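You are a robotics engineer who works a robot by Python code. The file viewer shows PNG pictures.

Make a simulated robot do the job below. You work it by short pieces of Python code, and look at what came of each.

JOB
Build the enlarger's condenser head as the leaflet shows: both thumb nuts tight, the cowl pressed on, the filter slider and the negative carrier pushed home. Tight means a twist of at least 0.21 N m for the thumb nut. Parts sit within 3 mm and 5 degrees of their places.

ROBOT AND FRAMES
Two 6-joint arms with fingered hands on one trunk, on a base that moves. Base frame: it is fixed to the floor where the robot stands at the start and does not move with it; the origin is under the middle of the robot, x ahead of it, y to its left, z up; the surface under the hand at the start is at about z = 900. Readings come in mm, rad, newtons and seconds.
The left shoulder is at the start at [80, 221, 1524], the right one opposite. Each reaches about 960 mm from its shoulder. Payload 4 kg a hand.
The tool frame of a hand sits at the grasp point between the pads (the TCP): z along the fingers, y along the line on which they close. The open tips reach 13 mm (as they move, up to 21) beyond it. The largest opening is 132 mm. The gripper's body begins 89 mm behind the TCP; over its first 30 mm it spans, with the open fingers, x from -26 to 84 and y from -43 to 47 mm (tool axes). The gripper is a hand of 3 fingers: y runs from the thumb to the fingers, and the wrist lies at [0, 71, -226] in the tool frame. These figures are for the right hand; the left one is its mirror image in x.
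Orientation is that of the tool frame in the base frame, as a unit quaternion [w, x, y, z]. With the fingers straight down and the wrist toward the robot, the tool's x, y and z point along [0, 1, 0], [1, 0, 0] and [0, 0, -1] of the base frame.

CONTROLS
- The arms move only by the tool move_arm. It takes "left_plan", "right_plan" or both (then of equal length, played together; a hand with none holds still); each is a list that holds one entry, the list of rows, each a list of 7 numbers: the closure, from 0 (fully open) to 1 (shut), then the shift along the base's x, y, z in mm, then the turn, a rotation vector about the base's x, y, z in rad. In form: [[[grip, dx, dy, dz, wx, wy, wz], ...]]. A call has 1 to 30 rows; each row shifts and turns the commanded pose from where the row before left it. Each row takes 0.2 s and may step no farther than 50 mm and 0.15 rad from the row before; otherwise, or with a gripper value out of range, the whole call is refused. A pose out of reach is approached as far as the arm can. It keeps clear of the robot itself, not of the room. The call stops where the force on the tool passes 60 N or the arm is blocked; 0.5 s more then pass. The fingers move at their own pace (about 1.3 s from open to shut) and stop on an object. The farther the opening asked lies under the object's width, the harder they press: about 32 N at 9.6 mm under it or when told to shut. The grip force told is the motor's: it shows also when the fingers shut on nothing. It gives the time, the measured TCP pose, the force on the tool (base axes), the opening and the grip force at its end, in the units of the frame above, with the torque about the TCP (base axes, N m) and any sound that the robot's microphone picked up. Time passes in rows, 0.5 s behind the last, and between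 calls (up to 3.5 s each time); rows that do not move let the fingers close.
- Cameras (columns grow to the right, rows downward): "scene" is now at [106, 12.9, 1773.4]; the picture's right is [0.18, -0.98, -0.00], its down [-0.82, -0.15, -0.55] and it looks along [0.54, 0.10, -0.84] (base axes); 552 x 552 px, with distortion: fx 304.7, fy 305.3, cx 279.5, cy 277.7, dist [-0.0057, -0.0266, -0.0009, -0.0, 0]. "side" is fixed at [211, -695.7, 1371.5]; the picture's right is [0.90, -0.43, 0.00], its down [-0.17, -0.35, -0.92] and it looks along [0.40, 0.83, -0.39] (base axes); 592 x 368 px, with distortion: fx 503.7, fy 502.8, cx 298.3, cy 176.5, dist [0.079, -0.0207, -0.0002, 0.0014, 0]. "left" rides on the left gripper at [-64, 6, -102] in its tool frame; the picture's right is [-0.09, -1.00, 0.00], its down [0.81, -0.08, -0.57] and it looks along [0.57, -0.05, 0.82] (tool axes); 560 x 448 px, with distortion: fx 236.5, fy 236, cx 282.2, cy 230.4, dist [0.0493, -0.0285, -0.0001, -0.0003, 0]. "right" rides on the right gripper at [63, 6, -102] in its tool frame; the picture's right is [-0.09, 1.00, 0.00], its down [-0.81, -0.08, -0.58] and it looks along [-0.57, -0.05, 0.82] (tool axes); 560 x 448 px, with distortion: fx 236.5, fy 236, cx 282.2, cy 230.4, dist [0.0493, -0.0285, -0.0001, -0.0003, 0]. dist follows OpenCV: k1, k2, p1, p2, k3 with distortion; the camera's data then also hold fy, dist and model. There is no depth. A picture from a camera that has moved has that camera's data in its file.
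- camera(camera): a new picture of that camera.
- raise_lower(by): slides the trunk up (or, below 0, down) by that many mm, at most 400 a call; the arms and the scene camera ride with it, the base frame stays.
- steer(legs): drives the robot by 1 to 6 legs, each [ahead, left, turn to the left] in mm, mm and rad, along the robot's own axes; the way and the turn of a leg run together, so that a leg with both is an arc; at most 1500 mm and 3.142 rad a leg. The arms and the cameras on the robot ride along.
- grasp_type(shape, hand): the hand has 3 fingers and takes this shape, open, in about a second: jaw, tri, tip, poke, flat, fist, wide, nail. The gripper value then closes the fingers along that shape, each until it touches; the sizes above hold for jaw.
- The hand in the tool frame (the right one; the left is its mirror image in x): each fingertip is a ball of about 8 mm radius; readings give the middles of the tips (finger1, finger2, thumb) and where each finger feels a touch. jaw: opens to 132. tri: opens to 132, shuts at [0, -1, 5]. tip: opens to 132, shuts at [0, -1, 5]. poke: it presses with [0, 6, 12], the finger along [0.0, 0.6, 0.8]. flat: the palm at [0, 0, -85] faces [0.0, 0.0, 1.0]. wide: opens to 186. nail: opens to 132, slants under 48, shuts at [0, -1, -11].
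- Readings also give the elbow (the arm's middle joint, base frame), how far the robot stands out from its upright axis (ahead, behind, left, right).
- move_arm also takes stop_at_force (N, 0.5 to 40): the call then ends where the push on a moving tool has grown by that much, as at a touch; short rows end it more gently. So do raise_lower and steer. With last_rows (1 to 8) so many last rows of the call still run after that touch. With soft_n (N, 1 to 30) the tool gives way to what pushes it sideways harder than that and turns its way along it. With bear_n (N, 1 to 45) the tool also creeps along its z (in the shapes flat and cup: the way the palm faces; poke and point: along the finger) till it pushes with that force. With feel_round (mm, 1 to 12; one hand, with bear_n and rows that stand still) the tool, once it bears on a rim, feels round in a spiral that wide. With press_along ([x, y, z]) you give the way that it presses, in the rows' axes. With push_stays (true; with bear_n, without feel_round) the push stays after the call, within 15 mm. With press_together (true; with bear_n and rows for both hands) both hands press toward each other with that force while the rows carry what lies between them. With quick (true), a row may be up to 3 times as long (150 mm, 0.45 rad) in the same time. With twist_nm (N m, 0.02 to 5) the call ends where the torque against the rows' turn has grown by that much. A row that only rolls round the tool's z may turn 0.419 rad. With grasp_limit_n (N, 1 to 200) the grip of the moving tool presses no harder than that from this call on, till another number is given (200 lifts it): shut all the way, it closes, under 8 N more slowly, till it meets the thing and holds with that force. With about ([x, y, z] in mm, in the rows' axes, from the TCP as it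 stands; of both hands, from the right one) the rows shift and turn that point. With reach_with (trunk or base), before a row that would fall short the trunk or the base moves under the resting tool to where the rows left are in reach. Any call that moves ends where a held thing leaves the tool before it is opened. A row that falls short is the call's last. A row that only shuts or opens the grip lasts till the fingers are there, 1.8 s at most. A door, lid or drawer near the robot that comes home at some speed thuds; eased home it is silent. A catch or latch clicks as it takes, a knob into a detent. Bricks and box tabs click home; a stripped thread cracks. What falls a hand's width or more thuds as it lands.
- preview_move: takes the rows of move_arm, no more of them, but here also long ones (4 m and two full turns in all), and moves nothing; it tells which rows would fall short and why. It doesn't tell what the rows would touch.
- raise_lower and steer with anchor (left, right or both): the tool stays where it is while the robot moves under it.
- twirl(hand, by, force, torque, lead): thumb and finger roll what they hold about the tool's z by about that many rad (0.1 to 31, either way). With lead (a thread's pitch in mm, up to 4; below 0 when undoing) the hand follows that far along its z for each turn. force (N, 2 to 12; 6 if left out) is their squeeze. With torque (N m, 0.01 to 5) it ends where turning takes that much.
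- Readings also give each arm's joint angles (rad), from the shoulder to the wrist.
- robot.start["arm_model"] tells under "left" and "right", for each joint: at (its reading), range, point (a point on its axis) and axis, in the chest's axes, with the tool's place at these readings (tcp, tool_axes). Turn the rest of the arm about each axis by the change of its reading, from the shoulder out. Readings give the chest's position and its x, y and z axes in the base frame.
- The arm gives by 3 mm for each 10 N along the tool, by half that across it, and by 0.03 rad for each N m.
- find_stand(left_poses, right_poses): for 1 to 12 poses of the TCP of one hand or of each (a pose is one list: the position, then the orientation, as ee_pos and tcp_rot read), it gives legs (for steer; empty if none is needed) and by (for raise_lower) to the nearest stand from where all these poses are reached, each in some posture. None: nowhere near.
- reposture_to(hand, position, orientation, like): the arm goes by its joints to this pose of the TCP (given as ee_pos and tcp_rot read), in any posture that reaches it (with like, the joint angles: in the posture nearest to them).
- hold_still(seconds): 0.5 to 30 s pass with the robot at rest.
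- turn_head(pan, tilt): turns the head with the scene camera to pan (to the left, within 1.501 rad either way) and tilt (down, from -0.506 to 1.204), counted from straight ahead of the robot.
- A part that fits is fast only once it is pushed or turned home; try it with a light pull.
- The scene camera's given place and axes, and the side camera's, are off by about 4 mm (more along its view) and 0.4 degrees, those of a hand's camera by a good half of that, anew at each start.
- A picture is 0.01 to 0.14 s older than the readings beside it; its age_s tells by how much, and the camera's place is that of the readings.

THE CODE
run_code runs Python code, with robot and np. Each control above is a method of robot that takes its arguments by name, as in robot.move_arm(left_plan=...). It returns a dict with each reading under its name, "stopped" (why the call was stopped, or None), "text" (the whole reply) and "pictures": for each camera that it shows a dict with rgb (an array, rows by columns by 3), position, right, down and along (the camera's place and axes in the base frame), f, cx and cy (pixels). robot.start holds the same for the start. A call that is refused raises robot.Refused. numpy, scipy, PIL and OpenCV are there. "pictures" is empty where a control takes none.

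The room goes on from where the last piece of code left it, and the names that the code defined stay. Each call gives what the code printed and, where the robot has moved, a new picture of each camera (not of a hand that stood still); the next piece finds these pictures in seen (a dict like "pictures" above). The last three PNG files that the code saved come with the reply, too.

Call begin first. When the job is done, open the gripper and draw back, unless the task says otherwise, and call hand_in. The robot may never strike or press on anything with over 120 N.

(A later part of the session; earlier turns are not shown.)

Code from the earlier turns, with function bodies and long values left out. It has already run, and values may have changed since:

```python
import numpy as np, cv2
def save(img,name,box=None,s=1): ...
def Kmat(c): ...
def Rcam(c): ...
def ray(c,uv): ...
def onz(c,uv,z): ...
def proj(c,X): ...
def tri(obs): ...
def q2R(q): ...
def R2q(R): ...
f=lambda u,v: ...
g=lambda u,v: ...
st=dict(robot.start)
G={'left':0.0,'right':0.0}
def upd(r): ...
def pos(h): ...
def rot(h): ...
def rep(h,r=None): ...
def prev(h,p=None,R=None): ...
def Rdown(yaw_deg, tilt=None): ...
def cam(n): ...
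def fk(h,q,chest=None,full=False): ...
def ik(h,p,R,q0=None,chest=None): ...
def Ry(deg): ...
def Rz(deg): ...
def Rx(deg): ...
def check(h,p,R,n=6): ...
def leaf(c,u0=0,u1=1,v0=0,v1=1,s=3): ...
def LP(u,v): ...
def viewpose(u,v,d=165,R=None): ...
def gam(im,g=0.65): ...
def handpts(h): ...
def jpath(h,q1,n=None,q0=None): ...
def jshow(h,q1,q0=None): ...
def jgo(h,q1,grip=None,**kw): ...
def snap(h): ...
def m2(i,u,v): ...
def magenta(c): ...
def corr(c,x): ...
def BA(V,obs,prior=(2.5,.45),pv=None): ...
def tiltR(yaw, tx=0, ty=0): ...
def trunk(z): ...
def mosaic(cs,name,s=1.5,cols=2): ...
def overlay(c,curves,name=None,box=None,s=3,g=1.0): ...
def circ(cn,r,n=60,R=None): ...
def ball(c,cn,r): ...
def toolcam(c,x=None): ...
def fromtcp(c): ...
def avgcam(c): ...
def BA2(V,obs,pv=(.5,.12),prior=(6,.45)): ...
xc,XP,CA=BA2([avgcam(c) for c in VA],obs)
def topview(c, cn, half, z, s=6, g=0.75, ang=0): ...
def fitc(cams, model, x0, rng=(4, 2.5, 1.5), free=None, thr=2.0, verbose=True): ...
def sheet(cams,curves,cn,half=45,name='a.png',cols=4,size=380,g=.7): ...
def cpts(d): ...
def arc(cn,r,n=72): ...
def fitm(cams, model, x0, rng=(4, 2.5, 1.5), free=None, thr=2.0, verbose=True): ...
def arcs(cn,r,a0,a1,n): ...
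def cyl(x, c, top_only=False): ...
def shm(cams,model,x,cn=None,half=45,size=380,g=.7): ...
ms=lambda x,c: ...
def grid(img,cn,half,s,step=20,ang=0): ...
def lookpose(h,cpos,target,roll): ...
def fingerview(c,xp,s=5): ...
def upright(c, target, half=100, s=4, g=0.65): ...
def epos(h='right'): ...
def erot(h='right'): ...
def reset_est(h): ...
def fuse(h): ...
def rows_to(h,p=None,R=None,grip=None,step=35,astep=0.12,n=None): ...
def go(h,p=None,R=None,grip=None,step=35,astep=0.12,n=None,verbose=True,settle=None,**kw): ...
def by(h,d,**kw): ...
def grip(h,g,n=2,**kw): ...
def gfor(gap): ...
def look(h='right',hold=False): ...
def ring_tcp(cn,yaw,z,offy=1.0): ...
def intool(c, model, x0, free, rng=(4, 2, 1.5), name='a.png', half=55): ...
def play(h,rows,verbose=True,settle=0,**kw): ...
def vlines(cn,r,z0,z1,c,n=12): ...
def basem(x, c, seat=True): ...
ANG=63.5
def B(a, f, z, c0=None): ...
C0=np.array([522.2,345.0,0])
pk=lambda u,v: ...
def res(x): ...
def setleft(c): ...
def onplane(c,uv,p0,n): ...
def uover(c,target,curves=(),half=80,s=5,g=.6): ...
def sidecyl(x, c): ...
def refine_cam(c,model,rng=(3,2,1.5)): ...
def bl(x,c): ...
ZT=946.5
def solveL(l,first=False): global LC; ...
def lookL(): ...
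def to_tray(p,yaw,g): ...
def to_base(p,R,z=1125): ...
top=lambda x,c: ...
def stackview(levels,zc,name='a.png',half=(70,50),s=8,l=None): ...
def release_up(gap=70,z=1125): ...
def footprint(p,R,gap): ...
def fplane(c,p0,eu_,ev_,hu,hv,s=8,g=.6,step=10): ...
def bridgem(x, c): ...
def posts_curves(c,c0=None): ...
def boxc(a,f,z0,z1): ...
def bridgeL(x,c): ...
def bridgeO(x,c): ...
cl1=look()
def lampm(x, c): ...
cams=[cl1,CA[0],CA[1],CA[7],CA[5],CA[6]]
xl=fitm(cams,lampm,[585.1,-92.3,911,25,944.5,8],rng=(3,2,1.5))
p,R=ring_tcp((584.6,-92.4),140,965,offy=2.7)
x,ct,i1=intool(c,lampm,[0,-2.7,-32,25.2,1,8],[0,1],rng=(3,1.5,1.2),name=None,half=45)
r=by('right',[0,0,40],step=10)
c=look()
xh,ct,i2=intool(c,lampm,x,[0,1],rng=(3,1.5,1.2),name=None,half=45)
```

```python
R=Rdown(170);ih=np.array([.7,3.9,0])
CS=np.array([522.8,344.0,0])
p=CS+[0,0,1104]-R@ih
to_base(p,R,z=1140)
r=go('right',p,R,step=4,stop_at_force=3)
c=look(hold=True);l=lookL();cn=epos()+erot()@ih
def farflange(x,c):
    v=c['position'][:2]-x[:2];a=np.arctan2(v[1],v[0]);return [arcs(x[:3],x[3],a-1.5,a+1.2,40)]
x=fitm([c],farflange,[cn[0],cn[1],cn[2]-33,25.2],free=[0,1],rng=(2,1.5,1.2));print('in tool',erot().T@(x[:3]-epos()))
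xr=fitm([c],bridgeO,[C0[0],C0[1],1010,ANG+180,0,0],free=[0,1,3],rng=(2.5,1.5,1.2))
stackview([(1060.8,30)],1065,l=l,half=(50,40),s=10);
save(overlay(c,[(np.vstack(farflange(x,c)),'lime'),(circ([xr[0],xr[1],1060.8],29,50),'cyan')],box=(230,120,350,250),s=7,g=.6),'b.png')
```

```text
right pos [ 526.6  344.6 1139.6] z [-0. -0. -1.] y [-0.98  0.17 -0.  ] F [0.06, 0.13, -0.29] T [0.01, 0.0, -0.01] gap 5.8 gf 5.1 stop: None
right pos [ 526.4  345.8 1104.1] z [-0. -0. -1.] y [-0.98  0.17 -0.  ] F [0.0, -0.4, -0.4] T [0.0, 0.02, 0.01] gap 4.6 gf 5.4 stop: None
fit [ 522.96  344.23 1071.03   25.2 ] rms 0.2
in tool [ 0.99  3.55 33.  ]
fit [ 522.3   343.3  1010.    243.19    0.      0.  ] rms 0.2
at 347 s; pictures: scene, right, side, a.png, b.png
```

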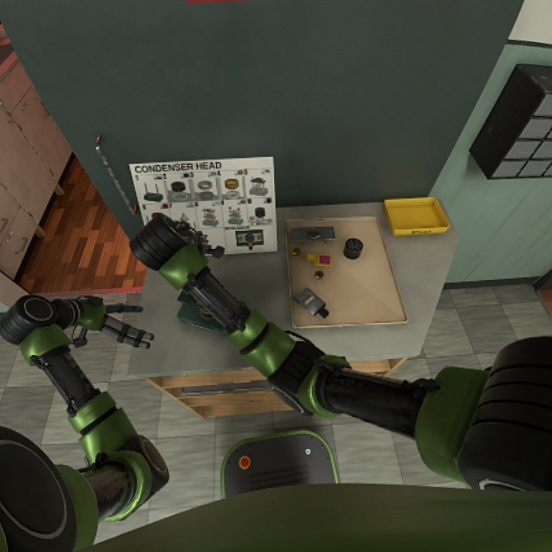

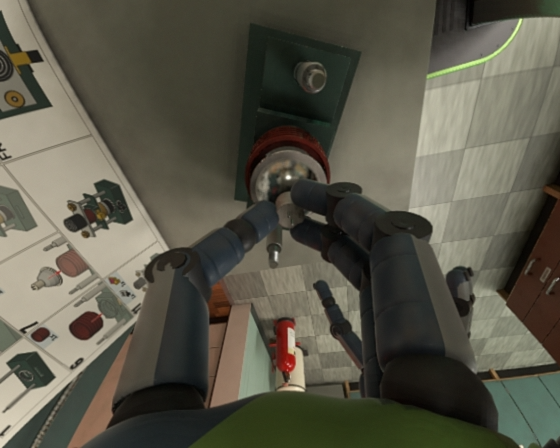

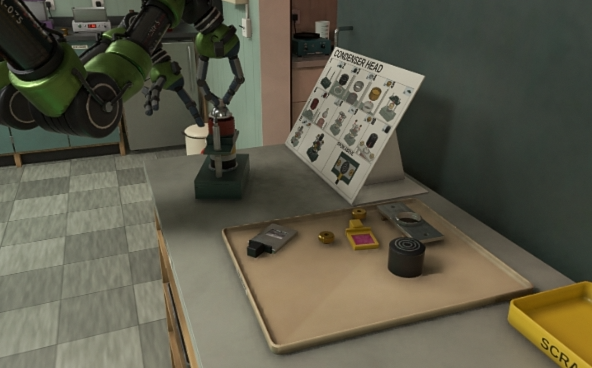

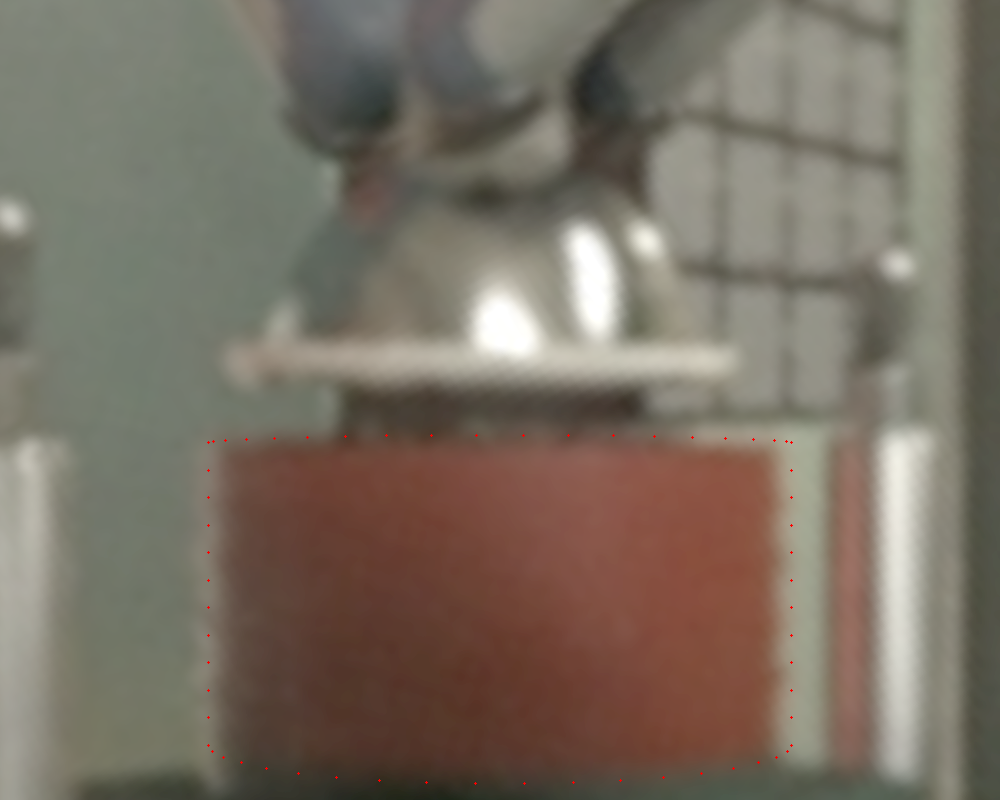

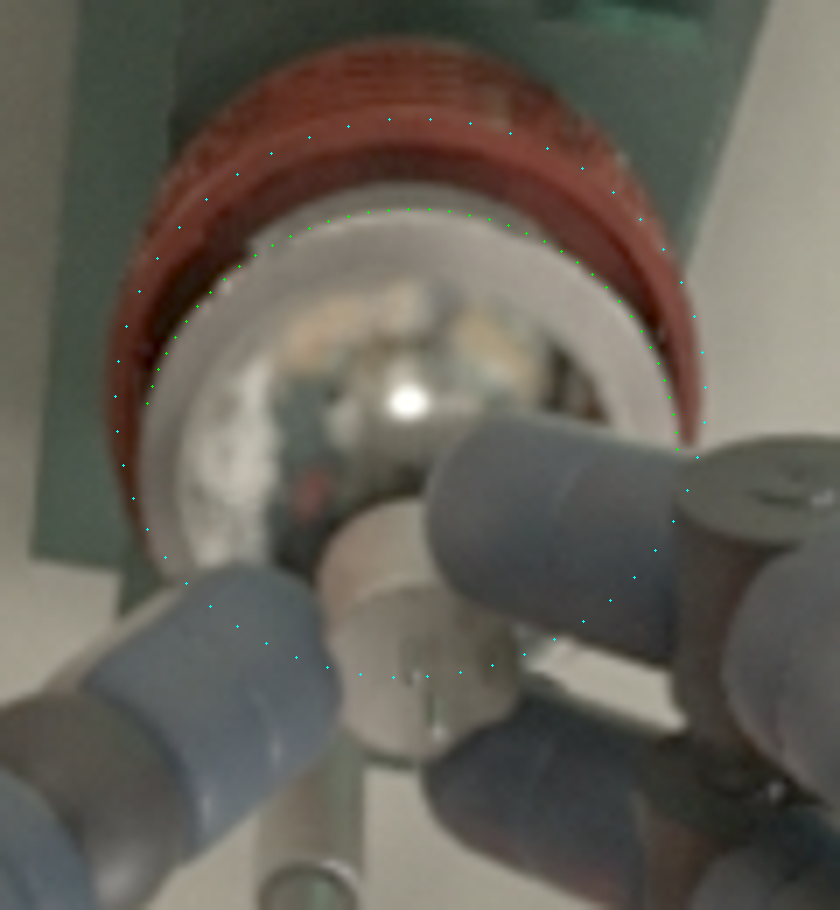

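```python
r=play('right',[[G['right'],-.6,-1.0,0,0,0,0]]+[[G['right'],0,0,-1,0,0,0]]*15,stop_at_force=2.5)
stackview([(1060.8,30)],1065,half=(50,40),s=10);
```

```text
right pos [ 526.1  344.3 1093.9] z [-0. -0. -1.] y [-0.98  0.17 -0.  ] F [0.1, -0.4, -0.2] T [-0.03, 0.02, 0.02] gap 5.0 gf 5.4 stop: stopped in row 14 (right hand): the force on the tool changed by as much as was asked; the commanded pose now lies on the row's line, as far along as the tool got
at 350 s; pictures: scene, right, side, a.png
```

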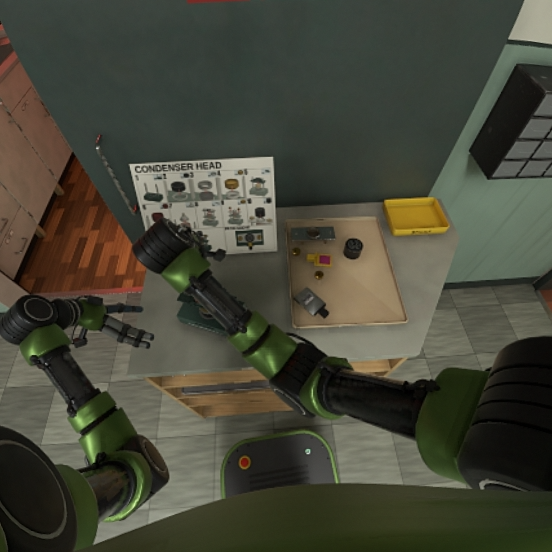

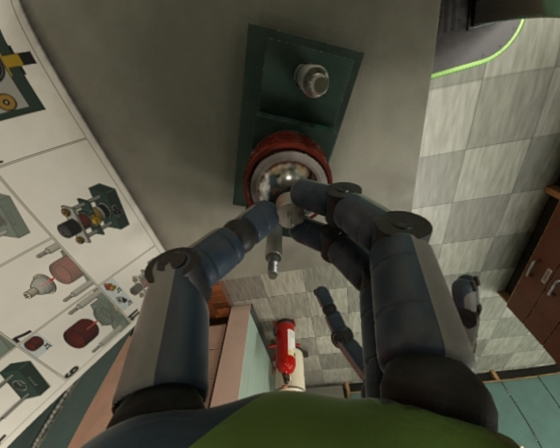

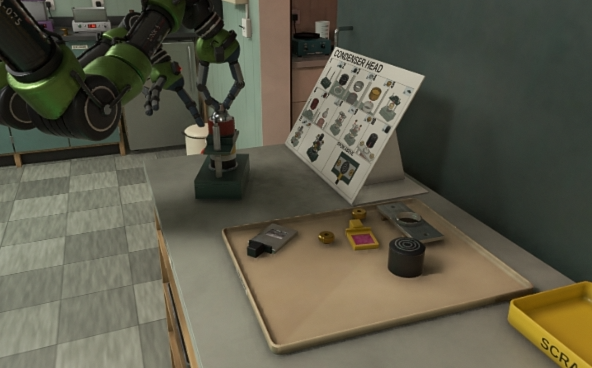

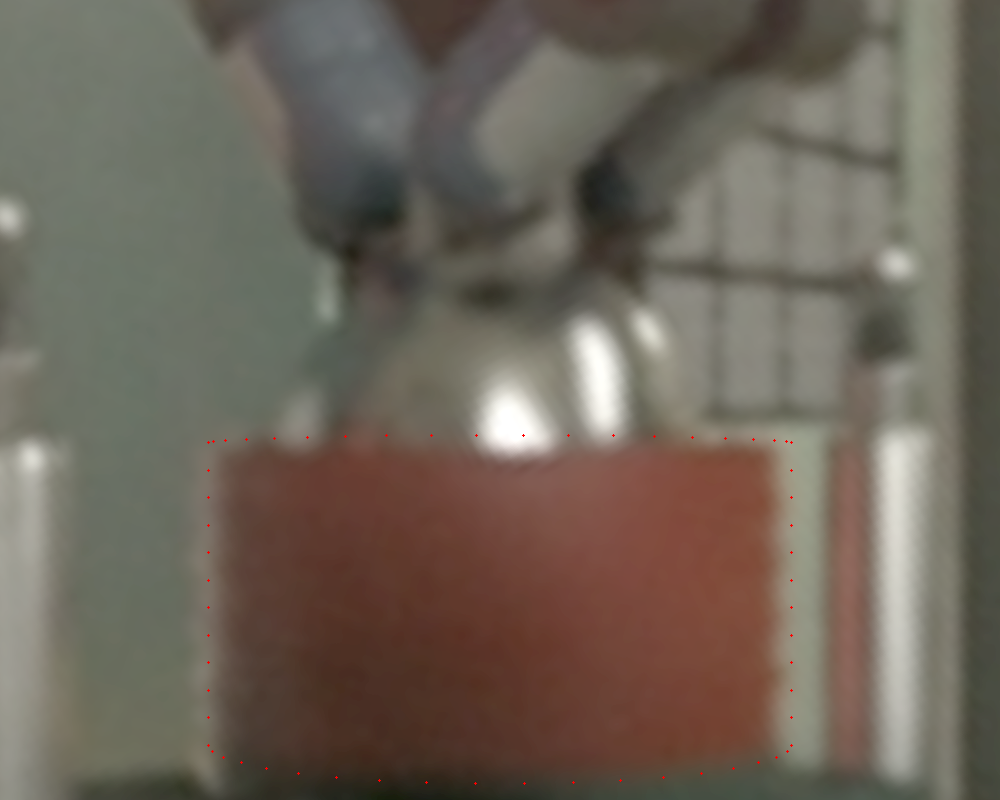

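```python
grip('right',gfor(40),n=4,verbose=False,grasp_limit_n=15)
r=by('right',[0,0,35],step=5,stop_at_force=4)
c=look(hold=True)
save(np.hstack([cv2.resize(overlay(c,[],box=(230,110,350,240),s=6,g=.6),(738,800)),stackview([],1070,name=None,half=(50,40),s=10)]),'c.png')
go('right',np.r_[epos()[:2],1145],verbose=False)
go('right',[540,200,1145],Rdown(170),verbose=False,settle=0)
go('right',[620,0,1080],Rdown(150),verbose=False,settle=0)
go('right',[760,-14,985],Rdown(120),grip=gfor(76));cp1=look()
go('right',[774,-14,985],Rdown(165));cp2=look()
print(st['right_joint angles'])
def platem(x,c):
    R=Rz(x[3])@Rx(x[4])@Ry(x[5]);T=np.array(x[:3]);W=lambda P_:T+np.array(P_,float)@R.T
    out=[]
    for s in(-1,1):
        out+=[W(np.linspace([s*75,-27,0],[s*75,27,0],16)),W(circ([s*60,0,0],x[6],24)),W(np.linspace([-73,s*29,0],[73,s*29,0],36))]
    return out
cams=[cp1,cp2,CA[3],CA[4]]
xp=fitm(cams,platem,[774.1,-14,923.2,83.8,0,0,4.7],free=[0,1,2,3,6],rng=(3,2,1.5))
mosaic(shm(cams,platem,xp,half=90,size=600),'a.png',1,2)
Rp=Rz(xp[3]);save(np.vstack([fplane(cc,np.r_[xp[:2],0]+Rp@[0,29,0],-Rp[:,0],[0,0,1],(-80,80),(900,940)) for cc in (cp1,CA[3],CA[0])]),'b.png')
```

```text
right pos [ 524.8  345.  1127.6] z [-0. -0. -1.] y [-0.98  0.17 -0.  ] F [0.3, 0.2, -1.0] T [-0.05, -0.02, 0.02] gap 39.8 gf 0.1 stop: None
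right pos [759.9 -14.8 985. ] z [-0.  0. -1.] y [-0.5   0.87  0.  ] F [0.95, -0.41, -1.09] T [0.01, -0.03, -0.03] gap 75.6 gf 0.0 stop: None
right pos [774.  -14.7 985.6] z [ 0.01 -0.   -1.  ] y [-0.96  0.26 -0.01] F [0.11, 0.43, -0.04] T [0.04, -0.02, 0.02] gap 75.6 gf 0.0 stop: None
[-0.014, 0.726, 0.0, 0.918, -0.22, -0.97, -2.8]
fit [774.19 -13.56 923.14  84.09   0.     0.     4.41] rms 0.45
at 363 s; pictures: scene, right, side, c.png, a.png, b.png
```

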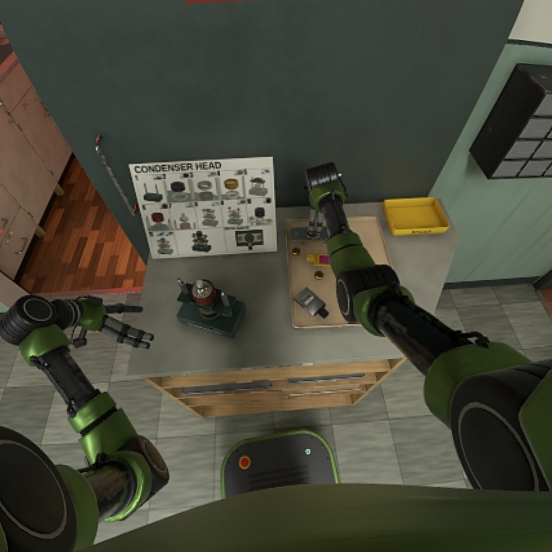

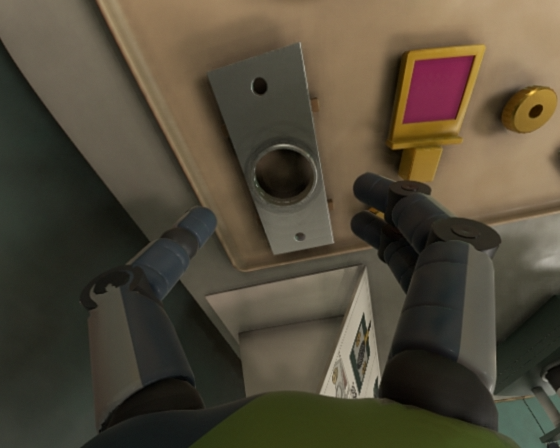

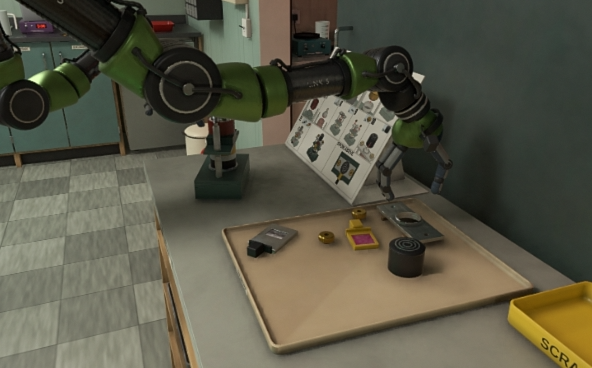

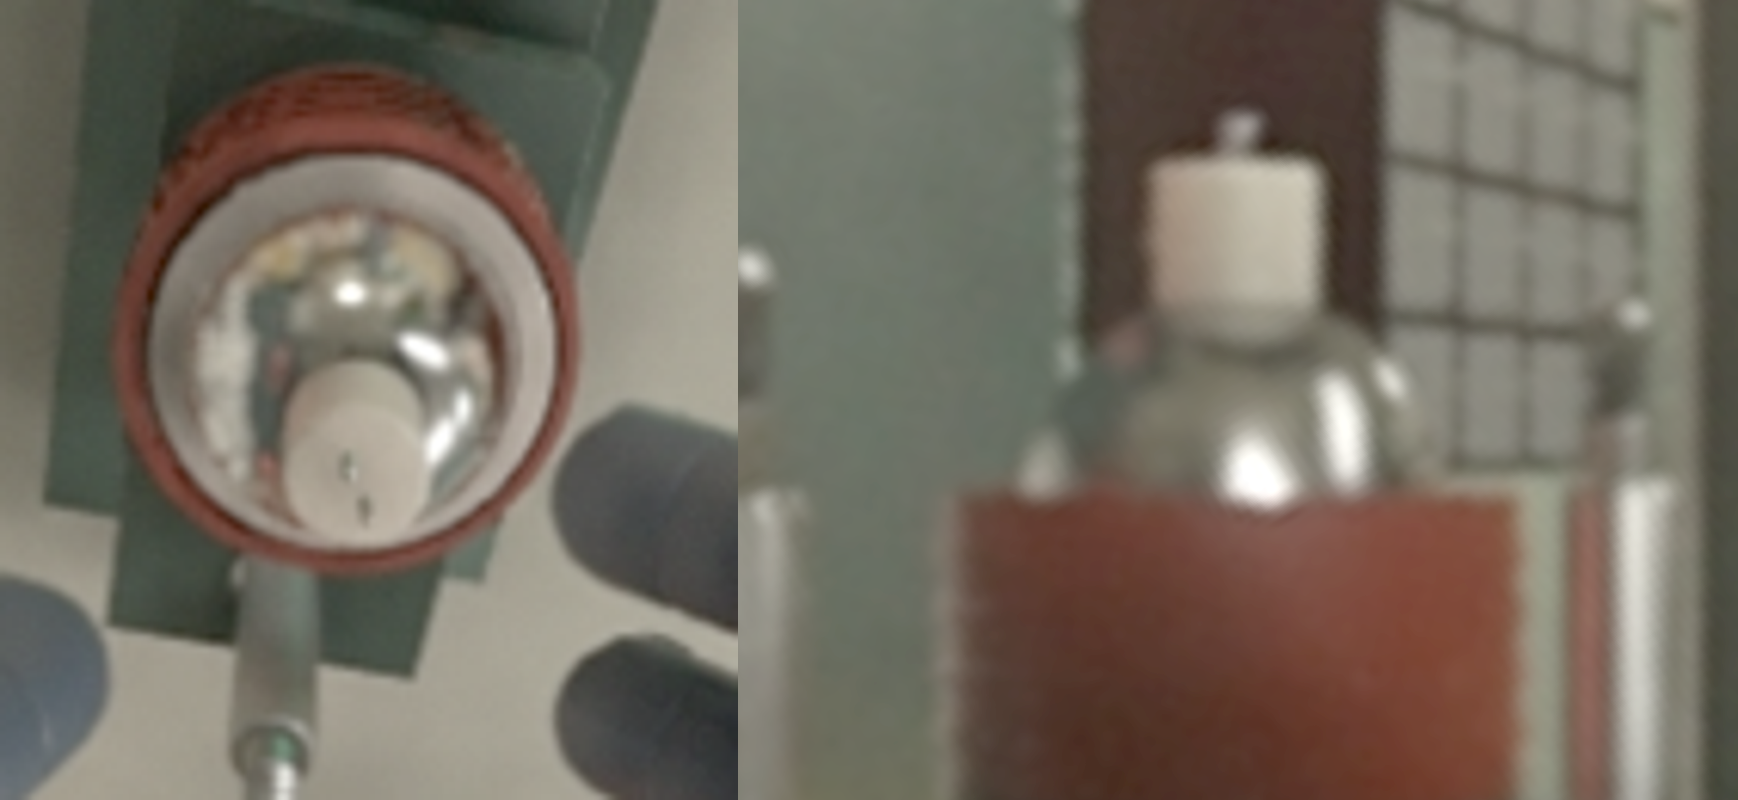

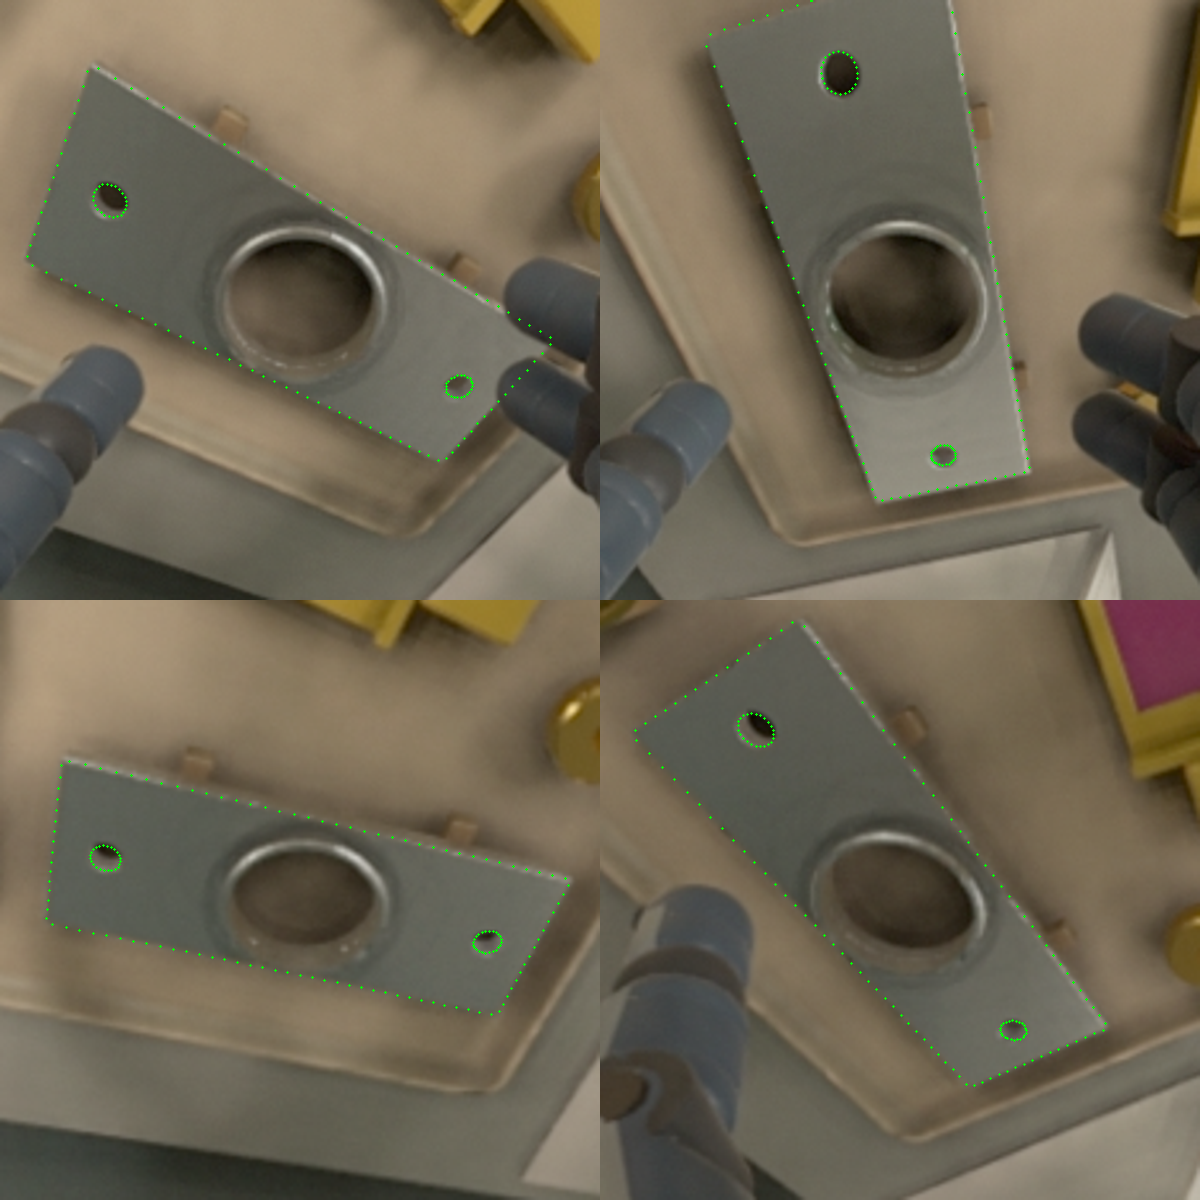

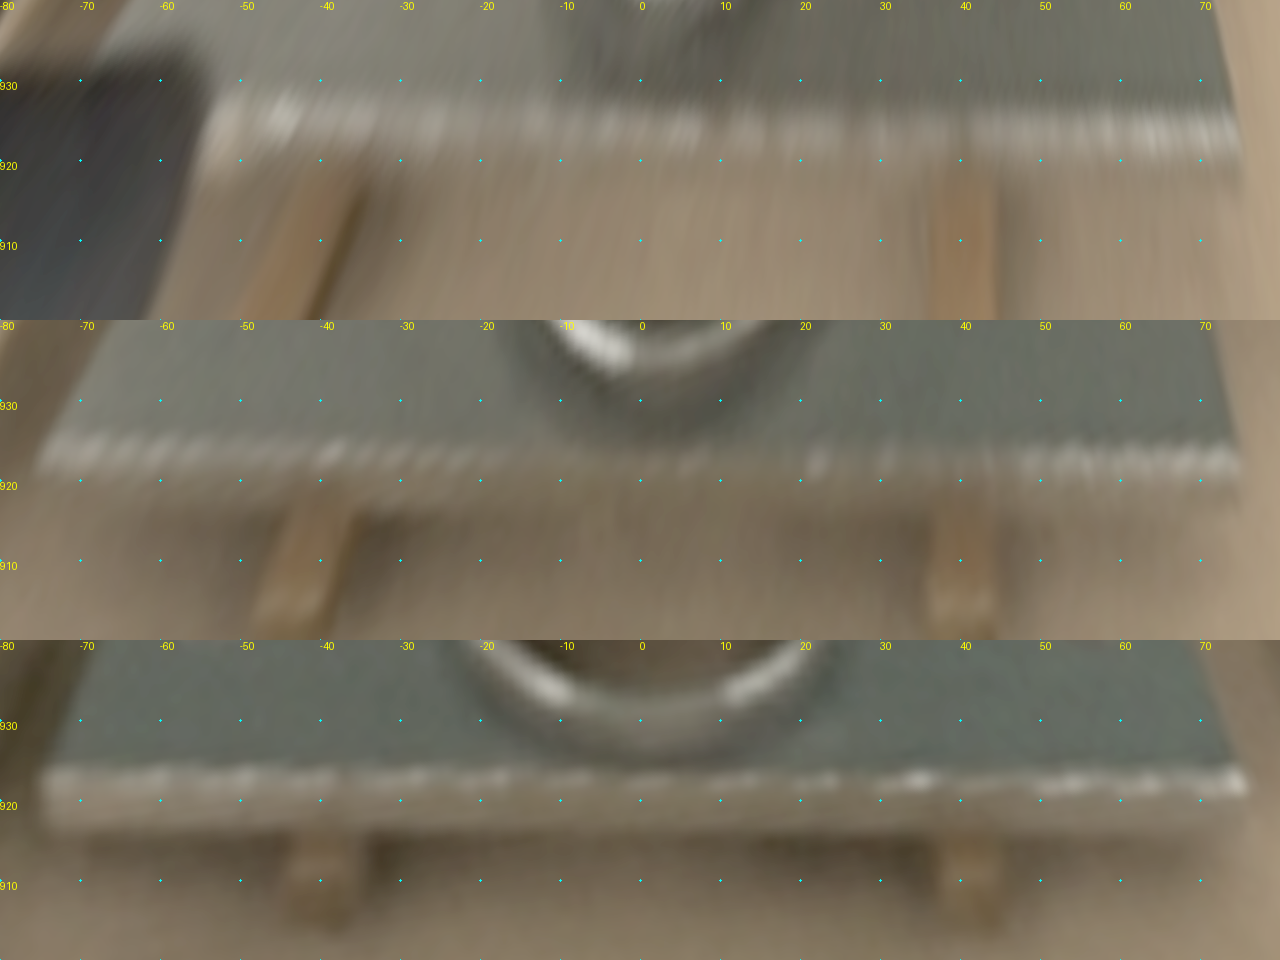

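```python
p,R=ring_tcp(xp[:2],173.9,960,offy=0.3)
go('right',p,R,grip=gfor(66));print(st['right_joint angles'])
c=look()
xp2=fitm([c],platem,xp,free=[0,1,3],rng=(2.5,1.5,1.2))
p[2]=924.3
save(overlay(c,[(np.vstack(platem(xp2,c)),'lime'),(np.vstack(footprint(p,R,66)),'red')],box=(170,30,400,290),s=4,g=.7),'a.png')
for z in(945,924): print(ik('right',np.r_[p[:2],z],R))
```

```text
right pos [773.5 -14.  958.7] z [-0.  0. -1.] y [-0.99  0.11  0.  ] F [0.56, 0.18, -0.14] T [0.01, -0.02, 0.01] gap 65.3 gf 0.0 stop: None
[0.005, 0.733, 0.0, 0.831, -0.08, -0.873, -3.005]
fit [774.47 -13.1  923.14  83.86   0.     0.     4.41] rms 0.28
(array([ 0.  ,  0.77,  0.  ,  0.72, -0.1 , -0.79, -2.99]), np.float64(3.275887424865398e-09), np.float64(0.007989822478097874))
(array([ 0.  ,  0.8 ,  0.  ,  0.6 , -0.1 , -0.7 , -2.98]), np.float64(6.038087410926532e-10), np.float64(0.021125835831788287))
at 364 s; pictures: scene, right, side, a.png
```

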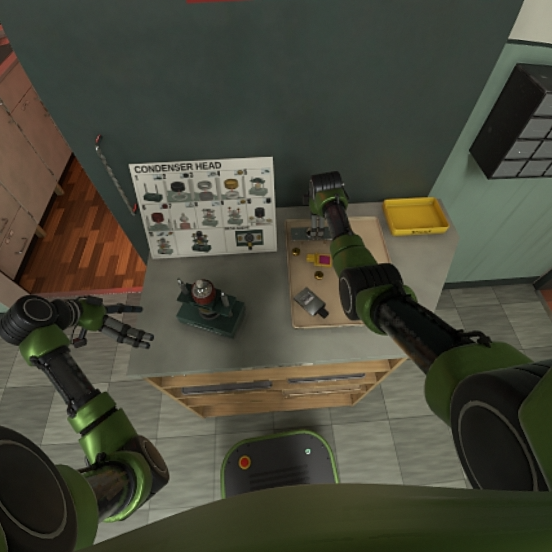

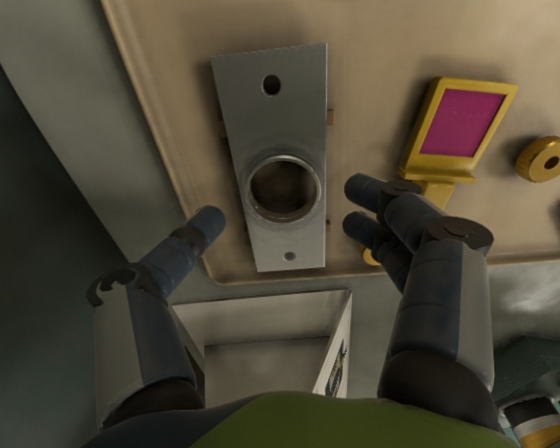

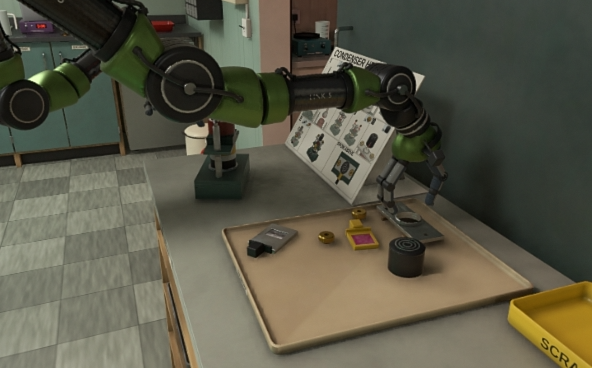

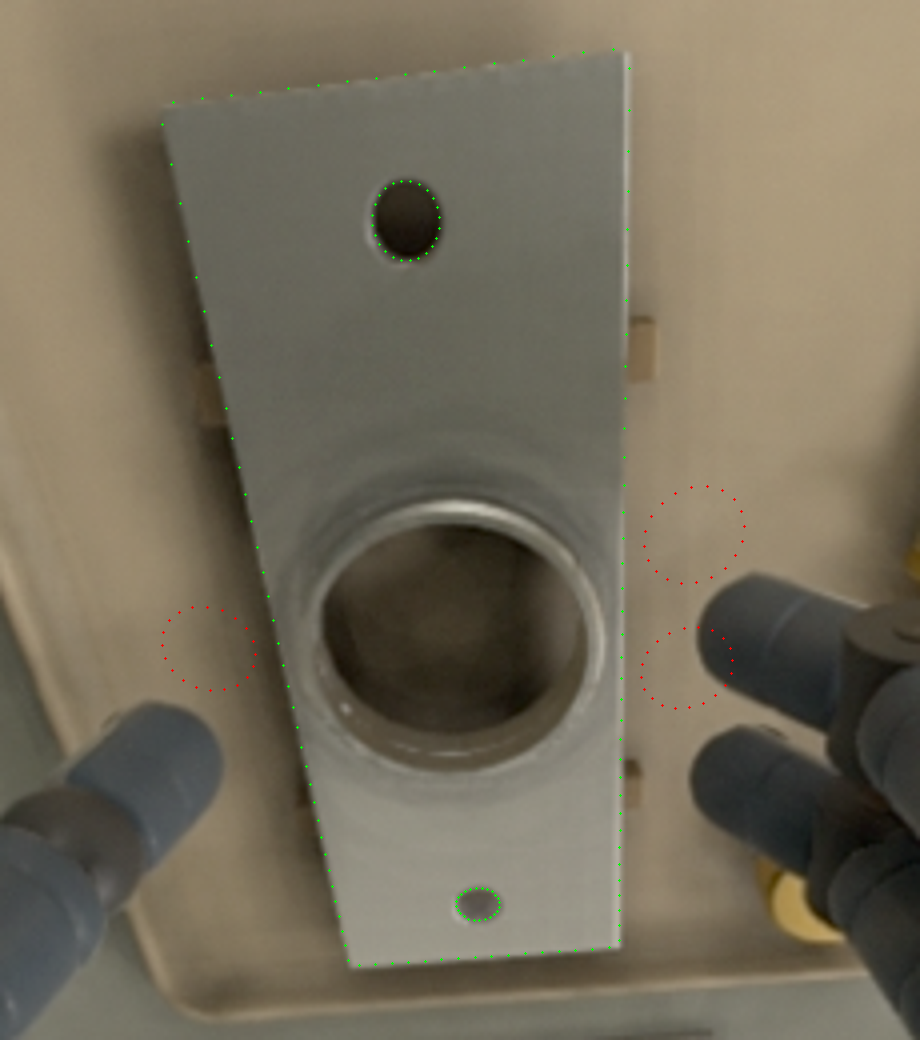

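```python
p,R=ring_tcp([774.3,-13.3],173.8,924.5,offy=0.3)
r=go('right',p,R,step=3,stop_at_force=3)
c=look(hold=True);x,ct,i1=intool(c,platem,[0,0,-1.3,0,0,0,4.5],[0,1,2,3],rng=(3,2,1.5),half=90)
print(st['right_fingertips'],st['right_joint angles'])
```

```text
right pos [773.1 -14.5 926. ] z [-0.  0. -1.] y [-0.99  0.11  0.  ] F [0.4, 0.8, 0.4] T [-0.04, 0.0, 0.0] gap 65.7 gf 0.1 stop: None
fit [-0.68  0.77 -1.94  0.07  0.    0.    4.5 ] rms 0.33
[[12.7, 40.6, 5.2], [-11.5, 41.1, 5.9], [-0.3, -42.1, 4.8]] [0.005, 0.763, 0.0, 0.675, -0.091, -0.747, -2.99]
at 367 s; pictures: scene, right, side, a.png
```

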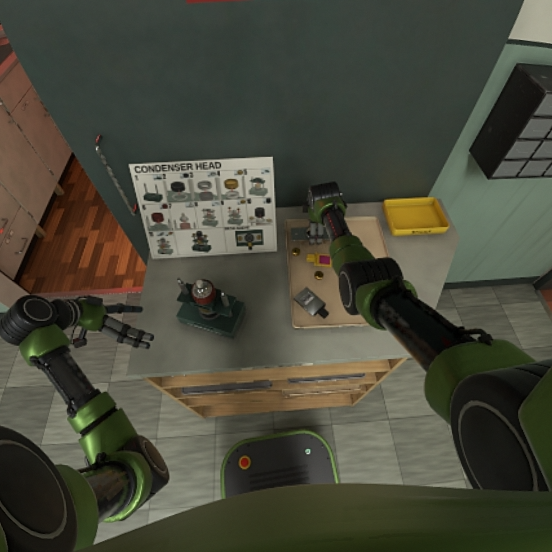

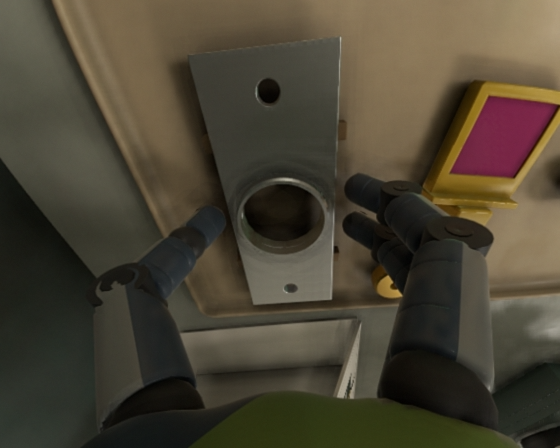

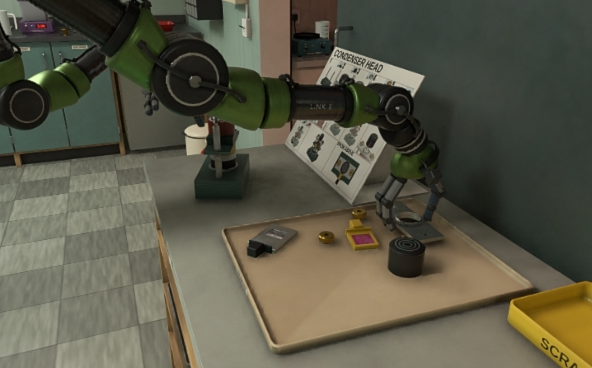

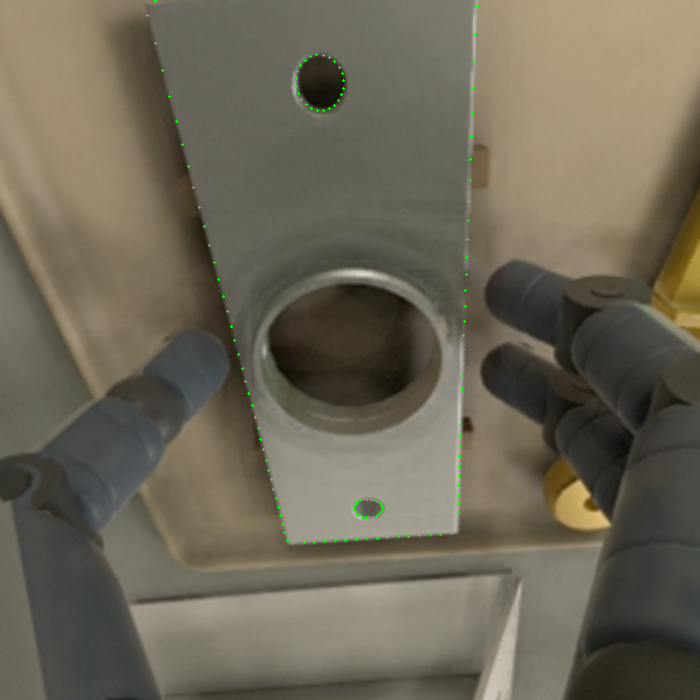

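```python
by('right',[.5,.5,-1.0],verbose=False)
r=grip('right',gfor(44),n=3,grasp_limit_n=16);print(st['right_fingertips'],r.get('right_touch'))
r=by('right',[0,0,10],step=3);print(st['right_fingertips'],r.get('right_touch'))
c=look();x,ct,i1=intool(c,platem,x,[0,1,2,3,4,5],rng=(3,2,1.5),half=90,name=None)
assert st['right_finger_gap']>49
r=go('right',epos()+[-5,0,40],Rdown(165),step=10);print(st['right_fingertips'],r.get('right_touch'))
c=look();xh,ct,i2=intool(c,platem,x,[0,1,2,3,4,5],rng=(3,2,1.5),half=90,name=None)
mosaic([i1,i2],'a.png',1,2)
```

```text
right pos [773.7 -13.5 924.6] z [-0.  0. -1.] y [-0.99  0.11  0.  ] F [-0.04, 0.01, -0.15] T [0.02, 0.01, 0.01] gap 53.3 gf 15.9 stop: None
[[11.5, 35.5, 5.3], [-11.1, 35.7, 5.3], [-0.4, -35.2, 2.9]] [[11.7, 29.0, 4.6], [-11.4, 28.3, 4.9], [0.4, -28.5, 2.9]]
right pos [774.5 -13.  934.3] z [-0.  0. -1.] y [-0.99  0.11  0.  ] F [-0.05, 0.26, -1.45] T [0.04, 0.0, -0.02] gap 53.3 gf 16.5 stop: None
[[11.5, 35.5, 5.3], [-11.1, 35.7, 5.3], [-0.4, -35.2, 2.9]] [[11.8, 29.1, 5.4], [-12.0, 28.2, 5.4], [0.2, -29.1, 3.3]]
fit [-0.34 -0.03 -1.12  0.22  1.13  0.48  4.5 ] rms 0.35
right pos [769.2 -13.4 976. ] z [ 0.   -0.01 -1.  ] y [-0.97  0.26 -0.01] F [-0.23, 0.02, -1.49] T [-0.01, 0.04, -0.02] gap 53.3 gf 16.2 stop: None
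[[11.5, 35.5, 5.3], [-11.1, 35.7, 5.3], [-0.4, -35.2, 2.9]] [[11.6, 28.2, 4.6], [-11.6, 29.0, 4.8], [-0.3, -29.5, 3.6]]
fit [-0.43 -0.06 -0.87  0.27  0.97  0.16  4.5 ] rms 0.37
at 373 s; pictures: scene, right, side, a.png
```

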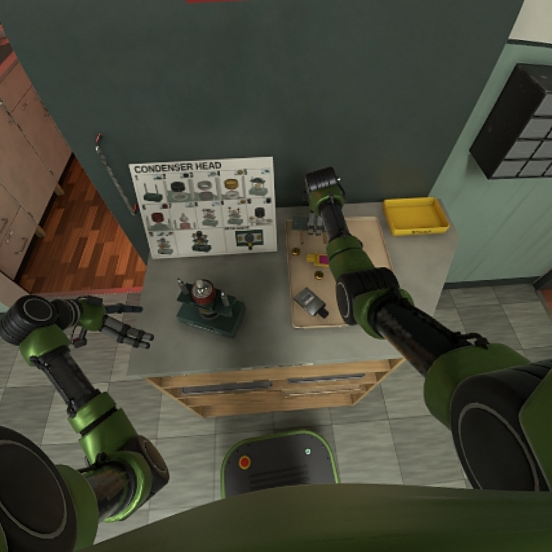

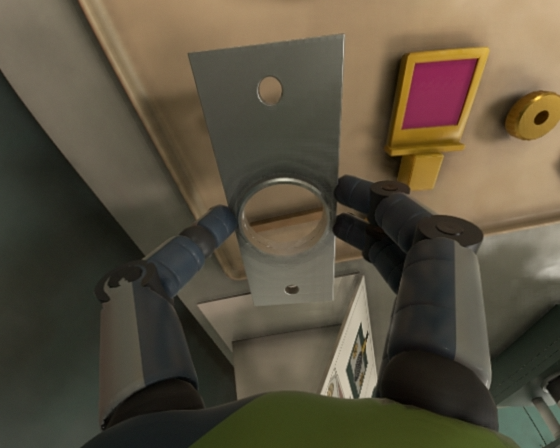

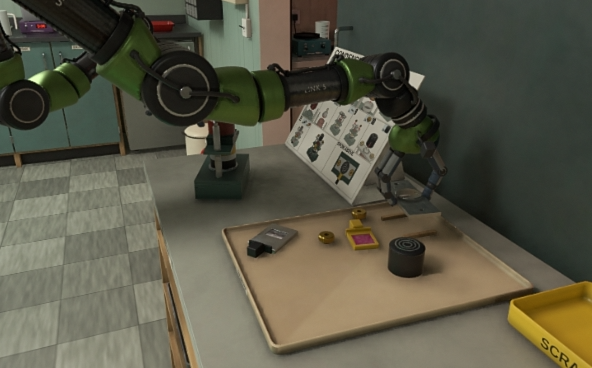

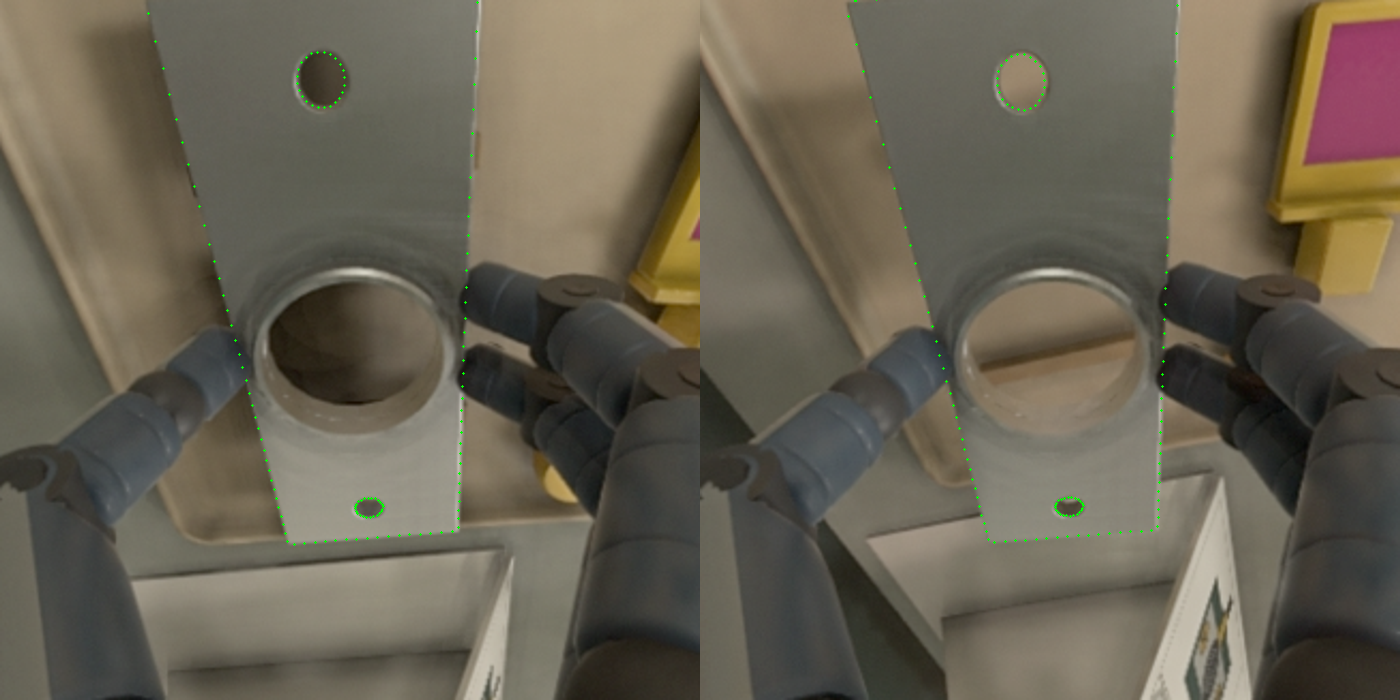

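```python
Fm=np.diag([1,-1,-1.])
def place_pose(xh,cn,ang):
    Rp=Rz(xh[3])@Rx(xh[4])@Ry(xh[5]);Rt=Rz(ang)@Rp.T@Fm
    return np.array(cn)-Rt@(Fm@xh[:3]),Rt
p,R=place_pose(xh,[522.0,343.9,1091],243.4);print(p,R[:,2])
go('right',[680,-10,1060],Rdown(155),step=25,verbose=False,settle=0)
to_base(p,R,z=1135)
r=go('right',p,R,step=3,stop_at_force=3)
def holes_view(name='a.png',dz=-10):
    global xh
    c=look(hold=True)
    x,ct,i2=intool(c,platem,xh,[0,1,2,3,4,5],rng=(2,1.5),half=90,name=None)
    hp=[np.array(x[:3])+Rz(x[3])@Rx(x[4])@Ry(x[5])@[s*60,0,0] for s in(1,-1)]
    ims=[fplane(ct,hp[0],[0,1,0],[-1,0,0],(-10,10),(-10,10),s=25,step=2),fplane(ct,hp[0]+[0,0,dz],[0,1,0],[-1,0,0],(-10,10),(-10,10),s=25,step=2),fplane(ct,hp[1],[0,1,0],[-1,0,0],(-10,10),(-10,10),s=25,step=2)]
    save(np.hstack(ims),name);return c,ct,x
c,ct,x=holes_view()
l=lookL();save(uover(l,C0+[0,0,1075],[],half=(100,35),s=8),'b.png')
x1=fitm([c],lambda x,c:basem(x,c,False),[C0[0],C0[1],ZT,ANG,85,50,947.5,33.7,7,60],free=[0,1,3],rng=(3,2,1.5))
```

```text
[ 521.87  343.48 1091.87] [-0.02  0.01 -1.  ]
right pos [ 518.8  342.9 1132.1] z [-0.01  0.   -1.  ] y [-0.89  0.45  0.01] F [0.0, 0.69, -1.64] T [0.01, 0.0, 0.01] gap 53.2 gf 16.0 stop: None
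right pos [ 523.3  343.4 1092.6] z [-0.01  0.   -1.  ] y [-0.89  0.45  0.01] F [0.1, -0.2, -1.8] T [0.01, 0.02, -0.01] gap 53.2 gf 15.8 stop: None
fit [-0.23  0.12 -1.34  0.13  1.24  0.49  4.5 ] rms 0.38
fit [522.31 345.81 946.5   63.35  85.    50.   947.5   33.7    7.    60.  ] rms 0.28
at 384 s; pictures: scene, right, side, a.png, b.png
```

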